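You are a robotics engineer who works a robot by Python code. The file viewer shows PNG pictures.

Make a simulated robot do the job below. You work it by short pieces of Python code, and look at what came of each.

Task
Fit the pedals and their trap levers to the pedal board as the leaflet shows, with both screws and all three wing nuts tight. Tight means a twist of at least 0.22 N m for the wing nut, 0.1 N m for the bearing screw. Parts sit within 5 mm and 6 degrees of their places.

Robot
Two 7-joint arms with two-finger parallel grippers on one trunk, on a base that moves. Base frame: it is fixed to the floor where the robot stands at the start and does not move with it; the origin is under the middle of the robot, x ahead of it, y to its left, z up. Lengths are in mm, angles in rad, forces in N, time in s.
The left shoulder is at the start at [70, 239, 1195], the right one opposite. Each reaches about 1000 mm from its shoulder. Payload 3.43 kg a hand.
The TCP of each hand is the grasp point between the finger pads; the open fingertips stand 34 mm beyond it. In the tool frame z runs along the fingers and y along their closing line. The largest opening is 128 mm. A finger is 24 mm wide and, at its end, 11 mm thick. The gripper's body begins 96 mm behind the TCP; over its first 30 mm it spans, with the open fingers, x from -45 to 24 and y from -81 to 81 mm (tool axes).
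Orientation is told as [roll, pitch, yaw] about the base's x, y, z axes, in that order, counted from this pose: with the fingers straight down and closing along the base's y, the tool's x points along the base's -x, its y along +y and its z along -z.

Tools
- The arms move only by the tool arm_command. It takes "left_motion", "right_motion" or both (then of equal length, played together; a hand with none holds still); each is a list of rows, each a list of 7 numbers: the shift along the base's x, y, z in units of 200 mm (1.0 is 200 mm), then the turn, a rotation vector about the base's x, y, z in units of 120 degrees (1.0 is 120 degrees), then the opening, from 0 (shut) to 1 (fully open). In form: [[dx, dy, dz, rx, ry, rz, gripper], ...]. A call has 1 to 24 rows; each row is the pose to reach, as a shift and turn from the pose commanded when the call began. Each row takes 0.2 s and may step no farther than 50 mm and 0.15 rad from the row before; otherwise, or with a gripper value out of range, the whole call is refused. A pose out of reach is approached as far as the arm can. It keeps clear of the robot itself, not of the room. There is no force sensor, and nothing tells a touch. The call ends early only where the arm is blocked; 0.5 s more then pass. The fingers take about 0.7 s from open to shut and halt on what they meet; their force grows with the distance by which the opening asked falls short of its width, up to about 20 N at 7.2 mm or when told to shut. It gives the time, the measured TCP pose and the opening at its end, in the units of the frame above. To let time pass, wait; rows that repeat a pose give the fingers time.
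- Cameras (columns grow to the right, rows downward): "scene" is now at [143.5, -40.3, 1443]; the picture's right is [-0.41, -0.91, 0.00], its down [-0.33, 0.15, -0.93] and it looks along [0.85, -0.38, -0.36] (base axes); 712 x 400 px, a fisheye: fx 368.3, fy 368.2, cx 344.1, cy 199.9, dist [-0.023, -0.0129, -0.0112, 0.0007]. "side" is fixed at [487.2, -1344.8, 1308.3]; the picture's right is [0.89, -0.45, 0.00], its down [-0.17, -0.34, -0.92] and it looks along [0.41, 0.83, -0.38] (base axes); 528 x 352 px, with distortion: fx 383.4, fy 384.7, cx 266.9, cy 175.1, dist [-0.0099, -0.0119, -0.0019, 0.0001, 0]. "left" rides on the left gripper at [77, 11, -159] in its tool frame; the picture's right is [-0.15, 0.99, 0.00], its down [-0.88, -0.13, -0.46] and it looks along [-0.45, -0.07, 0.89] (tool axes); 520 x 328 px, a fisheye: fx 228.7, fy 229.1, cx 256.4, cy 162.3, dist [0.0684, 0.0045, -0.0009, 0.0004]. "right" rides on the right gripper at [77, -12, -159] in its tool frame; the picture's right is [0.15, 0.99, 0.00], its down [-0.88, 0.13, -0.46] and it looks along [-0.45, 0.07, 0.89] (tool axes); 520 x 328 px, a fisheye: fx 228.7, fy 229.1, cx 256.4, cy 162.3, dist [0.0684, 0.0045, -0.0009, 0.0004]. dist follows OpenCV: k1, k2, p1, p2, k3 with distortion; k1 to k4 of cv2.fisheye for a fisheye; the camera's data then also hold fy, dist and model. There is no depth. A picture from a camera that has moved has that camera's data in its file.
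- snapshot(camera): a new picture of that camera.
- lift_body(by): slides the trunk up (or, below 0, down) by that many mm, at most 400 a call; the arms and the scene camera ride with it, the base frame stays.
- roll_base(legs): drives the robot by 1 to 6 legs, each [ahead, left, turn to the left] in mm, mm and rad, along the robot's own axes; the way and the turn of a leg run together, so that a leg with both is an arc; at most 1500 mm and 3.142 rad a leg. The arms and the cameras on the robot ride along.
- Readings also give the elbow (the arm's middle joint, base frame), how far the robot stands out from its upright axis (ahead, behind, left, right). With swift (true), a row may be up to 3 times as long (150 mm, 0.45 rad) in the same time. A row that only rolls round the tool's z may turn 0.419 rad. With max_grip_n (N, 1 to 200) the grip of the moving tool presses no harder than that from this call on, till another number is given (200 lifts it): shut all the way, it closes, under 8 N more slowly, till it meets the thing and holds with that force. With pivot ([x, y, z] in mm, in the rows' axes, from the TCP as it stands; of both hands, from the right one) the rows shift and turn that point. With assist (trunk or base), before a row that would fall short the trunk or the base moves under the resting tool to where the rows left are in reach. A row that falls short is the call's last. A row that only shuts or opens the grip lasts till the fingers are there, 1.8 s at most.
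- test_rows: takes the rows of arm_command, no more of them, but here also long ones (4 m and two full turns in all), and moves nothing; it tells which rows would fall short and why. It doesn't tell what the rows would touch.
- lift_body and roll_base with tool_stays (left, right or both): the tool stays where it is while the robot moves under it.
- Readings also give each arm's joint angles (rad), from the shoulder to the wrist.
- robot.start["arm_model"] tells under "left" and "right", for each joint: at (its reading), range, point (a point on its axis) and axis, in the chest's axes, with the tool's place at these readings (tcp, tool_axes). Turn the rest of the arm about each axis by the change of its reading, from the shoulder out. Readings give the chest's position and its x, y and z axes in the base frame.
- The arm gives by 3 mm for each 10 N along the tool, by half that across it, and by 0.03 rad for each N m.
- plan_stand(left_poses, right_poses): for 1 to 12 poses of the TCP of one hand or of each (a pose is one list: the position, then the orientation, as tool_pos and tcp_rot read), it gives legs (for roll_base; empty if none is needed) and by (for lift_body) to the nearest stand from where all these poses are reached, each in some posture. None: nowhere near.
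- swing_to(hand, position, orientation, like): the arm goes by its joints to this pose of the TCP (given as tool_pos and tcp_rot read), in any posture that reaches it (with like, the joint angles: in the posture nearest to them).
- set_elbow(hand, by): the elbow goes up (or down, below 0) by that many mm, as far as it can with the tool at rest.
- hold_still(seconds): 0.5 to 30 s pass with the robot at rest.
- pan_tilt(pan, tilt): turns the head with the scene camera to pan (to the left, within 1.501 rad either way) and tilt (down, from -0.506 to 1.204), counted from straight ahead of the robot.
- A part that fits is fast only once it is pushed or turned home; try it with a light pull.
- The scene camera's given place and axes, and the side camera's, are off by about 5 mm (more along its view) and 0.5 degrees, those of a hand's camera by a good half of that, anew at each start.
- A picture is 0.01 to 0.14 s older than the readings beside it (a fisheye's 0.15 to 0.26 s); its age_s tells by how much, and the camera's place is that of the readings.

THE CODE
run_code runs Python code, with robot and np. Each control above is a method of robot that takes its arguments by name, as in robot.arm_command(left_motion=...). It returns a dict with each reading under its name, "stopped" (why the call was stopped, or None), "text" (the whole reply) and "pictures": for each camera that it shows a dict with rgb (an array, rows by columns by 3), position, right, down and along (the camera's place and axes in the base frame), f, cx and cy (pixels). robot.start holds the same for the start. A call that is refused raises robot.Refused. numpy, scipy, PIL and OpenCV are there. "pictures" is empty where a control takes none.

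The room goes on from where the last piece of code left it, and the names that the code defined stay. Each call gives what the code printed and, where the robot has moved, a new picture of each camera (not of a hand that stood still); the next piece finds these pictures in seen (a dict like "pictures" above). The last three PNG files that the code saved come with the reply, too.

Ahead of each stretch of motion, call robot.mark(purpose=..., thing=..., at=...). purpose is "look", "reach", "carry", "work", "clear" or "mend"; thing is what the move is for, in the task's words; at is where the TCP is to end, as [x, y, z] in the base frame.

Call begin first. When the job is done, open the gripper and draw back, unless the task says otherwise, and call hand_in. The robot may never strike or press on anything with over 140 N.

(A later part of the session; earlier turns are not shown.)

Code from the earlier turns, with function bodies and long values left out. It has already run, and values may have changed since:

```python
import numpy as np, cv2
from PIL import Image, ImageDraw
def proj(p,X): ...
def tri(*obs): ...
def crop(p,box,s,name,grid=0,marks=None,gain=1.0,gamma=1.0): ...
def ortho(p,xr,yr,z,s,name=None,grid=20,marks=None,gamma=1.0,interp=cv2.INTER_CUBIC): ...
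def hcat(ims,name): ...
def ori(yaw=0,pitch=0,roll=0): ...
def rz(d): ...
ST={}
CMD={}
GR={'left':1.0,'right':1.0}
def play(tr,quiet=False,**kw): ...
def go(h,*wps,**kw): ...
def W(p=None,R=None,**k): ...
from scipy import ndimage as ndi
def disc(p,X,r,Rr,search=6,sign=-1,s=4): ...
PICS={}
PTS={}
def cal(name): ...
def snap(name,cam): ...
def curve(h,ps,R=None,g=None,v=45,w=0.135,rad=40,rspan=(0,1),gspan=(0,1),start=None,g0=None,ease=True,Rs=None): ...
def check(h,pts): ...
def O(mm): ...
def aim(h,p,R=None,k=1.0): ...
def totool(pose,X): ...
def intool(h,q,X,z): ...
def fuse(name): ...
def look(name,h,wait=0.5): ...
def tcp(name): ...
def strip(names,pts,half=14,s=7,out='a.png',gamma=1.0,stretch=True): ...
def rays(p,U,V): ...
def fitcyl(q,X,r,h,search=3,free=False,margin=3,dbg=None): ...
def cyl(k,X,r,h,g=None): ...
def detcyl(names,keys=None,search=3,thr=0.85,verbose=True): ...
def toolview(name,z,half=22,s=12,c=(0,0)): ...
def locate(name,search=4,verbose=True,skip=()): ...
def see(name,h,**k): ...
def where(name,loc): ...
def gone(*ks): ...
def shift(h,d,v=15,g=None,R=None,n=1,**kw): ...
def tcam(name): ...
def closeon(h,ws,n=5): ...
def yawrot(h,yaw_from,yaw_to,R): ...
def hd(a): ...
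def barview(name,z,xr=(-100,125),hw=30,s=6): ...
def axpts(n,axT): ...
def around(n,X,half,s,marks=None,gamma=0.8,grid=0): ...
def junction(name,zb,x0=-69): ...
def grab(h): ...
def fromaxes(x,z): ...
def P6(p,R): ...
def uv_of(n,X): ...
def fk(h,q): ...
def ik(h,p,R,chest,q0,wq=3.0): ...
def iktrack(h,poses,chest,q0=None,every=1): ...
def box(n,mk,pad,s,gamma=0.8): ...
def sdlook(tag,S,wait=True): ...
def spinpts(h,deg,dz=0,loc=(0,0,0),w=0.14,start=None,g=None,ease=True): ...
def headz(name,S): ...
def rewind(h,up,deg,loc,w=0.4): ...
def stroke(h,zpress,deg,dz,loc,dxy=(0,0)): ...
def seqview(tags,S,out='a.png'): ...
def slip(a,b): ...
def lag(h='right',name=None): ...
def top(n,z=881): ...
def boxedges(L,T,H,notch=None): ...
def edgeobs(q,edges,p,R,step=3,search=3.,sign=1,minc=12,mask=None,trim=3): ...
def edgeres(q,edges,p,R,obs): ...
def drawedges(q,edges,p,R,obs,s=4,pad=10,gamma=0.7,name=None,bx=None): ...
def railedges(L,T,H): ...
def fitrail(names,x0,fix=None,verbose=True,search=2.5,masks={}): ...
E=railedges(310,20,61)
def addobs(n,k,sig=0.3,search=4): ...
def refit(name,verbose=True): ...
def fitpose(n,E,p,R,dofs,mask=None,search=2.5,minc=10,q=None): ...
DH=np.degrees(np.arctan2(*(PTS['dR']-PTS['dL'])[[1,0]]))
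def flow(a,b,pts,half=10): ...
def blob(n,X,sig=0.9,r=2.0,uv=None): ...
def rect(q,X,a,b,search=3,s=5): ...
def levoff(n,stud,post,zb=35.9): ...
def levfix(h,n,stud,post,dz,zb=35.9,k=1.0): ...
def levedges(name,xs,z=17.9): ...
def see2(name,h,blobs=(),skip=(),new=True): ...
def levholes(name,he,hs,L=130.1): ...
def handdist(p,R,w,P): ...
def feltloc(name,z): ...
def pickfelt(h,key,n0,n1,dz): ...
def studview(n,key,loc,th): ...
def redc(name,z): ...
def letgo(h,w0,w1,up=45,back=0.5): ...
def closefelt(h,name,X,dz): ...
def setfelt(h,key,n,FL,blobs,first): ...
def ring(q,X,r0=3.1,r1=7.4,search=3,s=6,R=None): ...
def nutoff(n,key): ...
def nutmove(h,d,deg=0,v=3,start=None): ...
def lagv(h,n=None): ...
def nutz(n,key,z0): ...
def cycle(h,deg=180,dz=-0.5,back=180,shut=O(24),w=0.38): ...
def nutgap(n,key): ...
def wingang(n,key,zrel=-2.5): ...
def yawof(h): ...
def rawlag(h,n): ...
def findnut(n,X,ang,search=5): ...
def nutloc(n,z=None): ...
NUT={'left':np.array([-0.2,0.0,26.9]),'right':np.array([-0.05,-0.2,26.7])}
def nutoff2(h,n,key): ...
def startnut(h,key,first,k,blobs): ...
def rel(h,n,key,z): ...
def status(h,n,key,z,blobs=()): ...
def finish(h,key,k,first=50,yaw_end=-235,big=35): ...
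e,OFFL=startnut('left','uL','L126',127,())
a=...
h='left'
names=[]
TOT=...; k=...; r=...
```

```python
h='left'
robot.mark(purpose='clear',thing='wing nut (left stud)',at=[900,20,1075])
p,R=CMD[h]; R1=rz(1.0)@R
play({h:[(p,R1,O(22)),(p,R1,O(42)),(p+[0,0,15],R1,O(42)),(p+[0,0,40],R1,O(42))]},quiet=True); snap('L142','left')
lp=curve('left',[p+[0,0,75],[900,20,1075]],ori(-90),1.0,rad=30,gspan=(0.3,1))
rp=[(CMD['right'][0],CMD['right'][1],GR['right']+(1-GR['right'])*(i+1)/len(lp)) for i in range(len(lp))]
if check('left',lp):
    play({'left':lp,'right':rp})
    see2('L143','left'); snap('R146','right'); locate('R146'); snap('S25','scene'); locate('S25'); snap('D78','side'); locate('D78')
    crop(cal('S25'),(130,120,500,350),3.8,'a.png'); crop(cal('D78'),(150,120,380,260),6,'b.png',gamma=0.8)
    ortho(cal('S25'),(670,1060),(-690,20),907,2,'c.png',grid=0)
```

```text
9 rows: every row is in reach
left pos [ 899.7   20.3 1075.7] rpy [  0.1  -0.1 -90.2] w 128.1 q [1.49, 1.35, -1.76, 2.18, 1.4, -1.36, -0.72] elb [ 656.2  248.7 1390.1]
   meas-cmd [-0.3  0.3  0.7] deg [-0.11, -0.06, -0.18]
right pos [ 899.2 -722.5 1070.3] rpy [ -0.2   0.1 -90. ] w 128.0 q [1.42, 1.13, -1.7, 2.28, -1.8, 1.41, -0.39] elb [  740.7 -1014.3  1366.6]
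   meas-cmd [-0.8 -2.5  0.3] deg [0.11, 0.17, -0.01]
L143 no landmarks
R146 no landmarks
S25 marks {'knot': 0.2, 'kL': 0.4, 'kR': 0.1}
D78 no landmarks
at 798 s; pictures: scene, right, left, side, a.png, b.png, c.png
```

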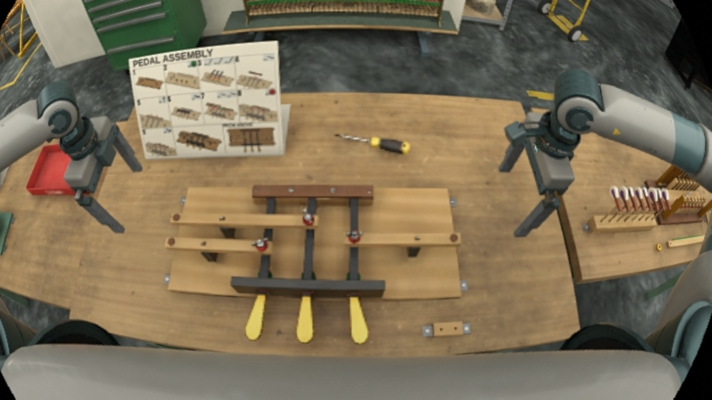

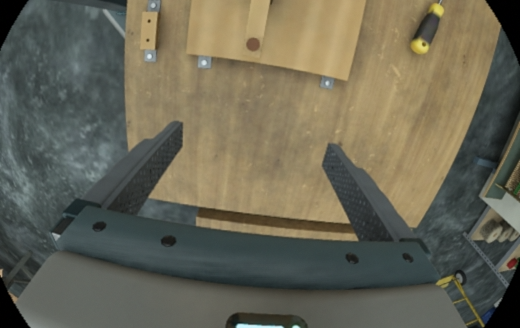

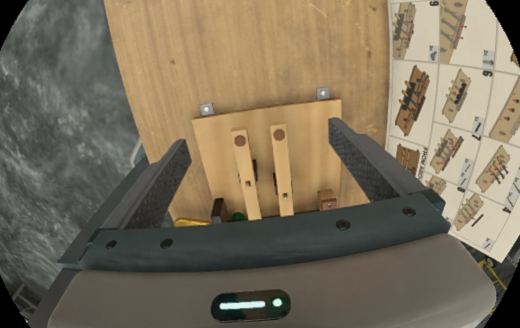

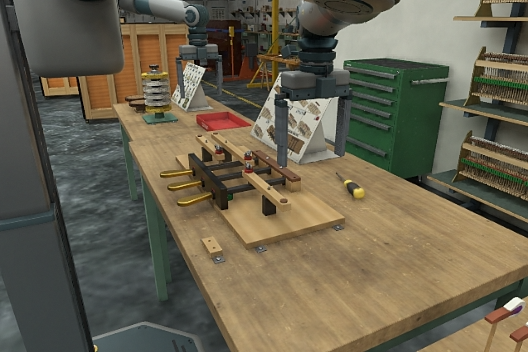

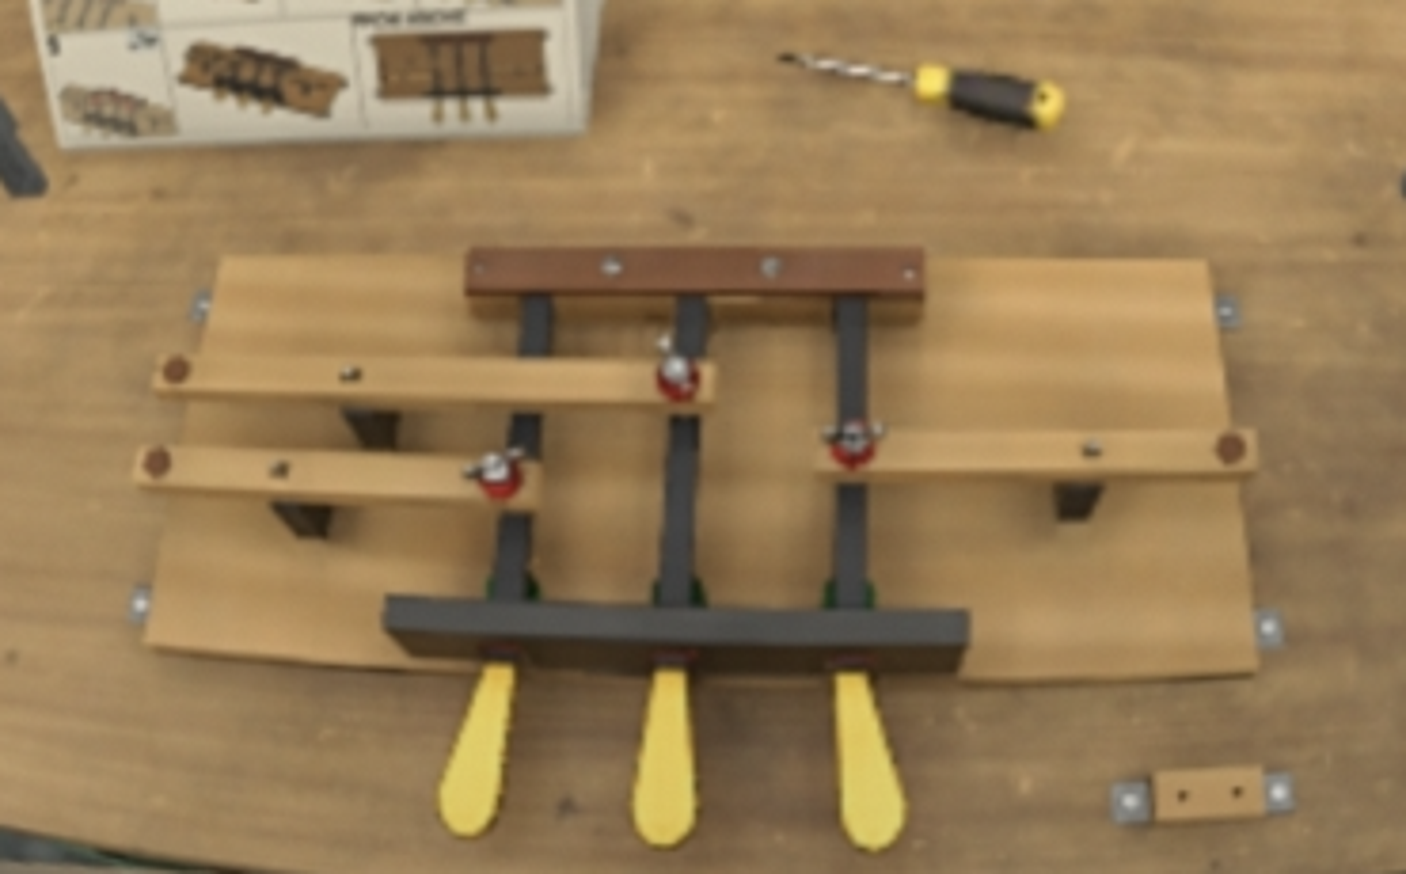

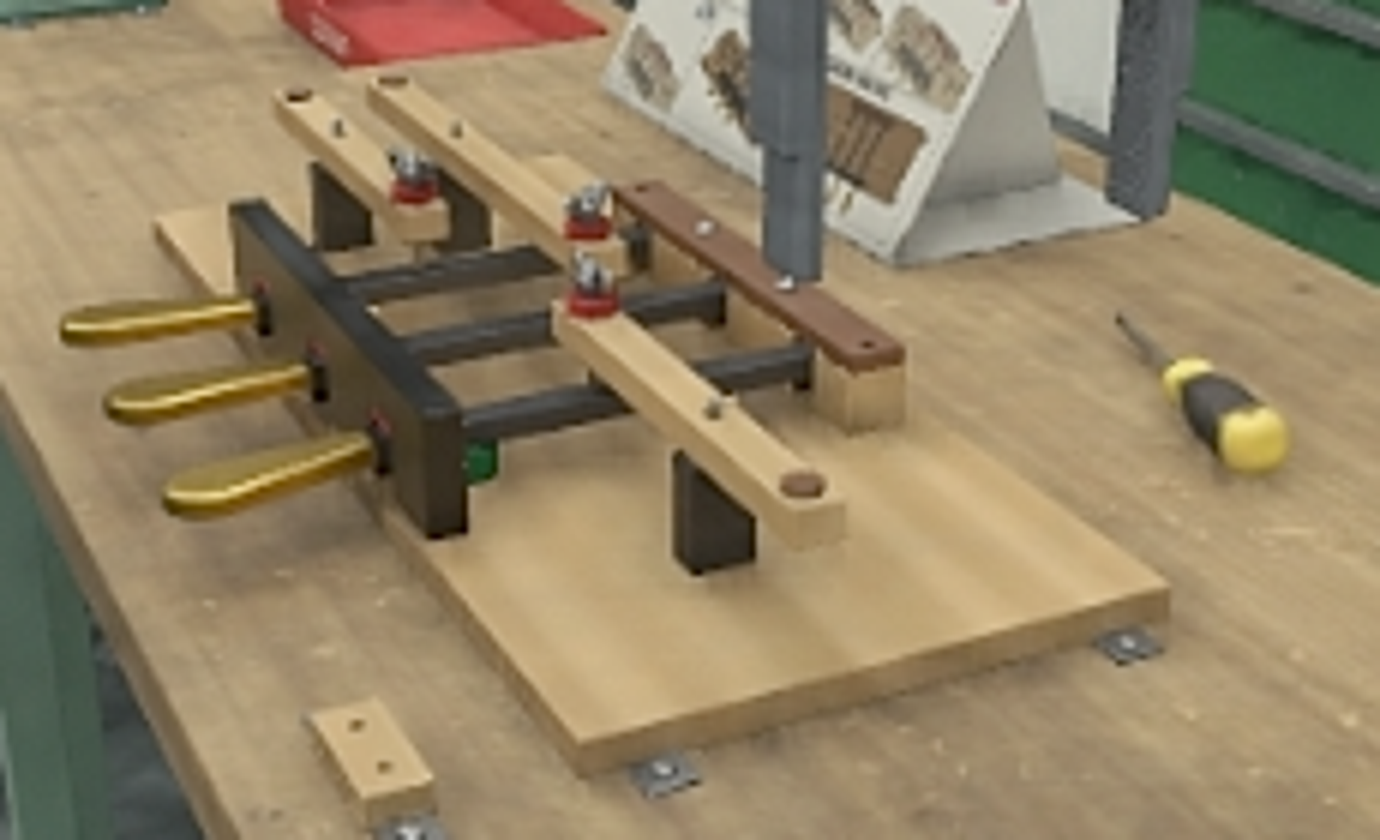

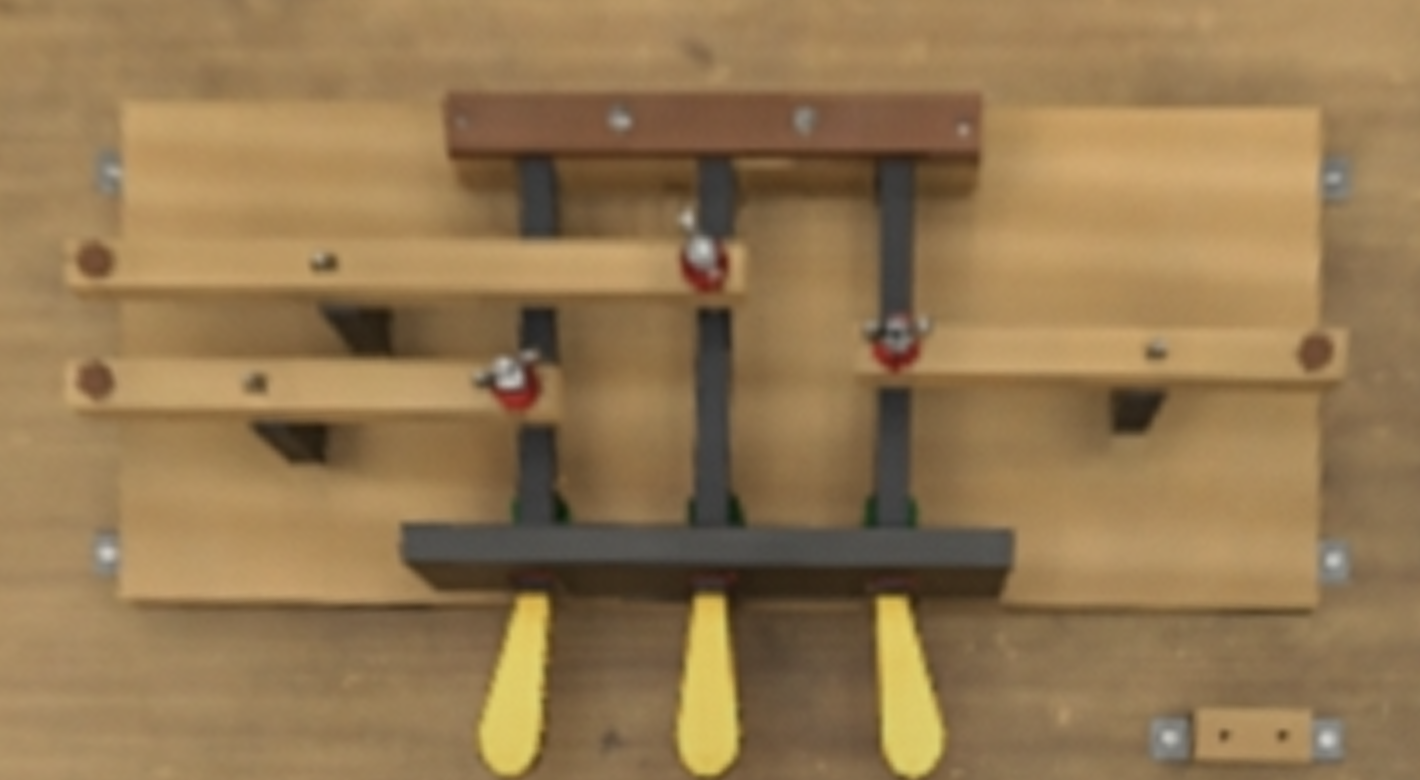

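```python
P0=np.array([789.5,-332.1,837.7])
_=fitpose('S25',E,P0,rz(DH),[0,1,5],mask=lambda X:True); _=fitpose('D78',E,P0,rz(DH),[0,2],mask=lambda X:X[1]<-440 or X[1]>-200)
for nm,X,names in(('short left pad',[866.9,-27.5,908.5],['S25','L143','L138']),('long pad',[927.2,-28,908.5],['S25','L143','L138']),('right pad',[883.5,-637.5,908.5],['S25','R146','R137'])):
    ob=[]
    for n in names:
        Y,c=disc(cal(n),X,8.5,11.5,search=7)
        if c>0.7: ob.append((cal(n),proj(cal(n),Y)))
    print(nm,*(tri(*ob) if len(ob)>1 else ['too few']))
print('middle nut wings',wingang('L121','uM'),wingang('L138','uM'),'| right',wingang('R145','uR'),wingang('L138','uR'),'| left',wingang('L141','uL'),wingang('L142','uL'))
A=robot.start['pictures']['side']['rgb']; B=PICS['D78'][1]['rgb']
hcat([Image.fromarray(A).resize((700,467)),Image.fromarray(B).resize((700,467))],'a.png')
d=np.abs(ndi.gaussian_filter(A.astype(float),(1,1,0))/A.mean()-ndi.gaussian_filter(B.astype(float),(1,1,0))/B.mean()).max(2)
Image.fromarray(np.clip(d*400,0,255).astype(np.uint8)).resize((1056,704)).save('b.png')
```

```text
S25 fit [0.47, -0.22, 0.0, 0.0, 0.0, -0.43] bias 0.1 rms 0.63 154
D78 fit [-0.17, 0.0, 0.2, 0.0, 0.0, 0.0] bias -0.19 rms 0.28 71
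short left pad [868.5 -29.4 907.9] [0.4 0.8 0.7]
long pad [928.3 -28.7 908.6] [0.3 0.4]
right pad [ 881.4 -636.   912.4] [0. 0.]
middle nut wings 27.0 27.0 | right 93.5 94.0 | left 113.5 114.5
at 798 s; pictures: a.png, b.png
```

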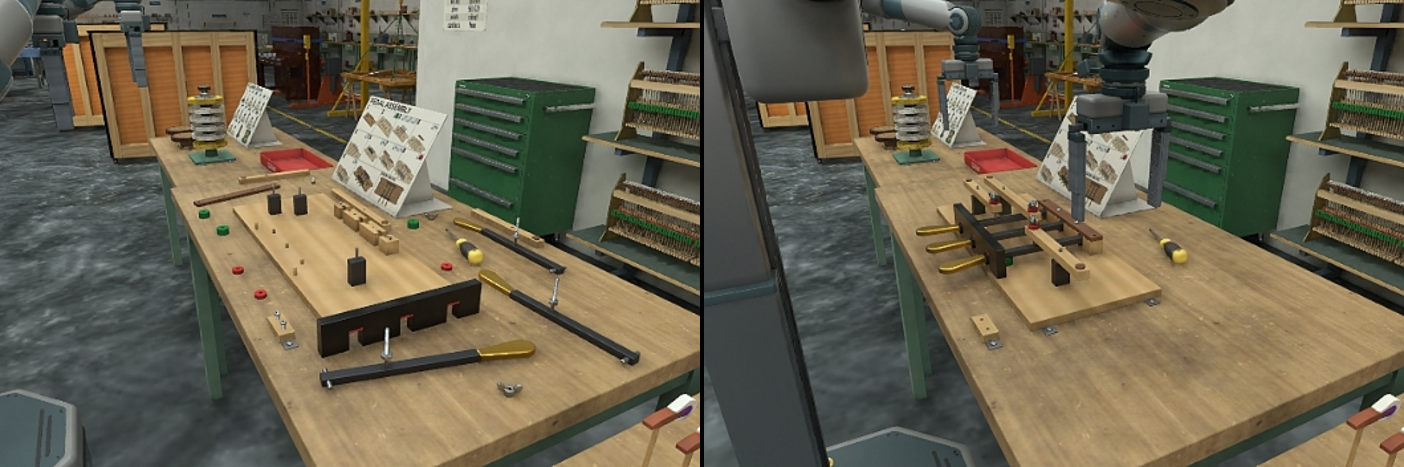

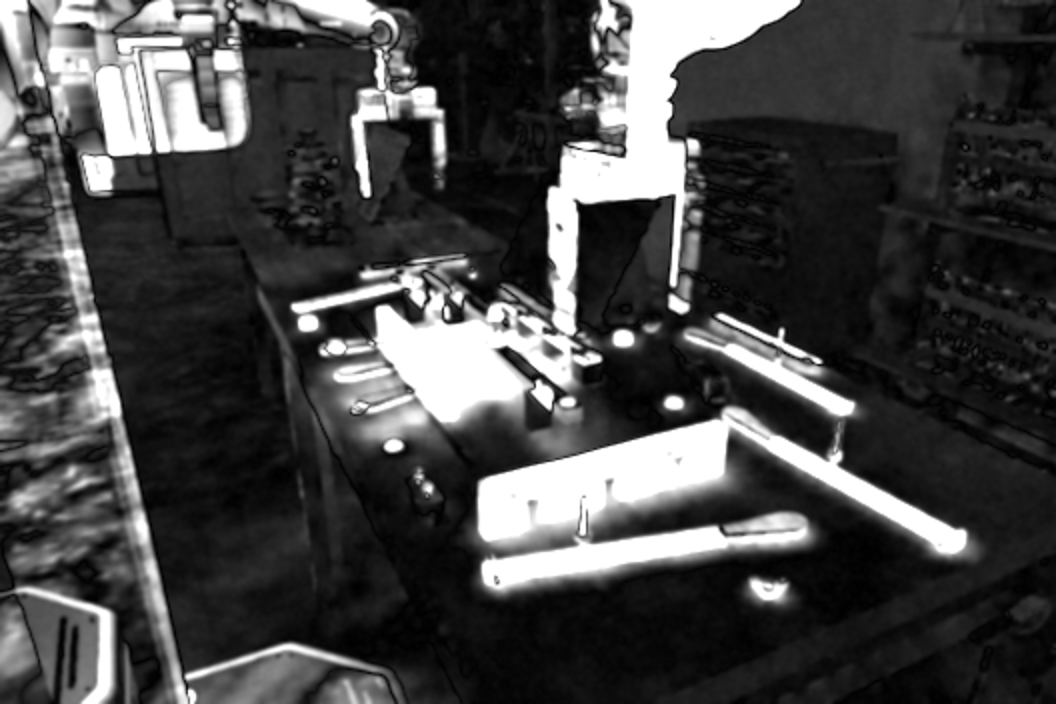

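```python
X=np.array([883.5,-637.5,908.5]); ob=[]
for n in('S25','R146','D78','L121','L120','R126'):
    Y,c=disc(cal(n),X,8.5,11.5,search=9); print(n,Y,round(c,2))
    if c>0.7: ob.append((cal(n),proj(cal(n),Y)))
print(tri(*ob)); print('pad in side picture, on placing and now',flow('D75','D78',[proj(cal('D75'),X)],6))
```

```text
S25 [ 883.  -637.3  908.5] 0.95
R146 [ 881.3 -635.8  908.5] 0.97
D78 [ 880.7 -640.2  908.5] 0.74
L121 [ 885.5 -633.5  908.5] 0.72
L120 [ 885.9 -632.5  908.5] 0.73
R126 [ 884.5 -635.8  908.5] 0.73
(array([ 883.3, -636.9,  906.3]), array([0.5, 1.8, 0.3, 0.6, 0.9, 0.8]))
pad in side picture, on placing and now [(-0.35, 0.04)]
at 798 s; pictures: none, as the robot has not moved
```

Request:
hand_in()

```text
Handed in.
```

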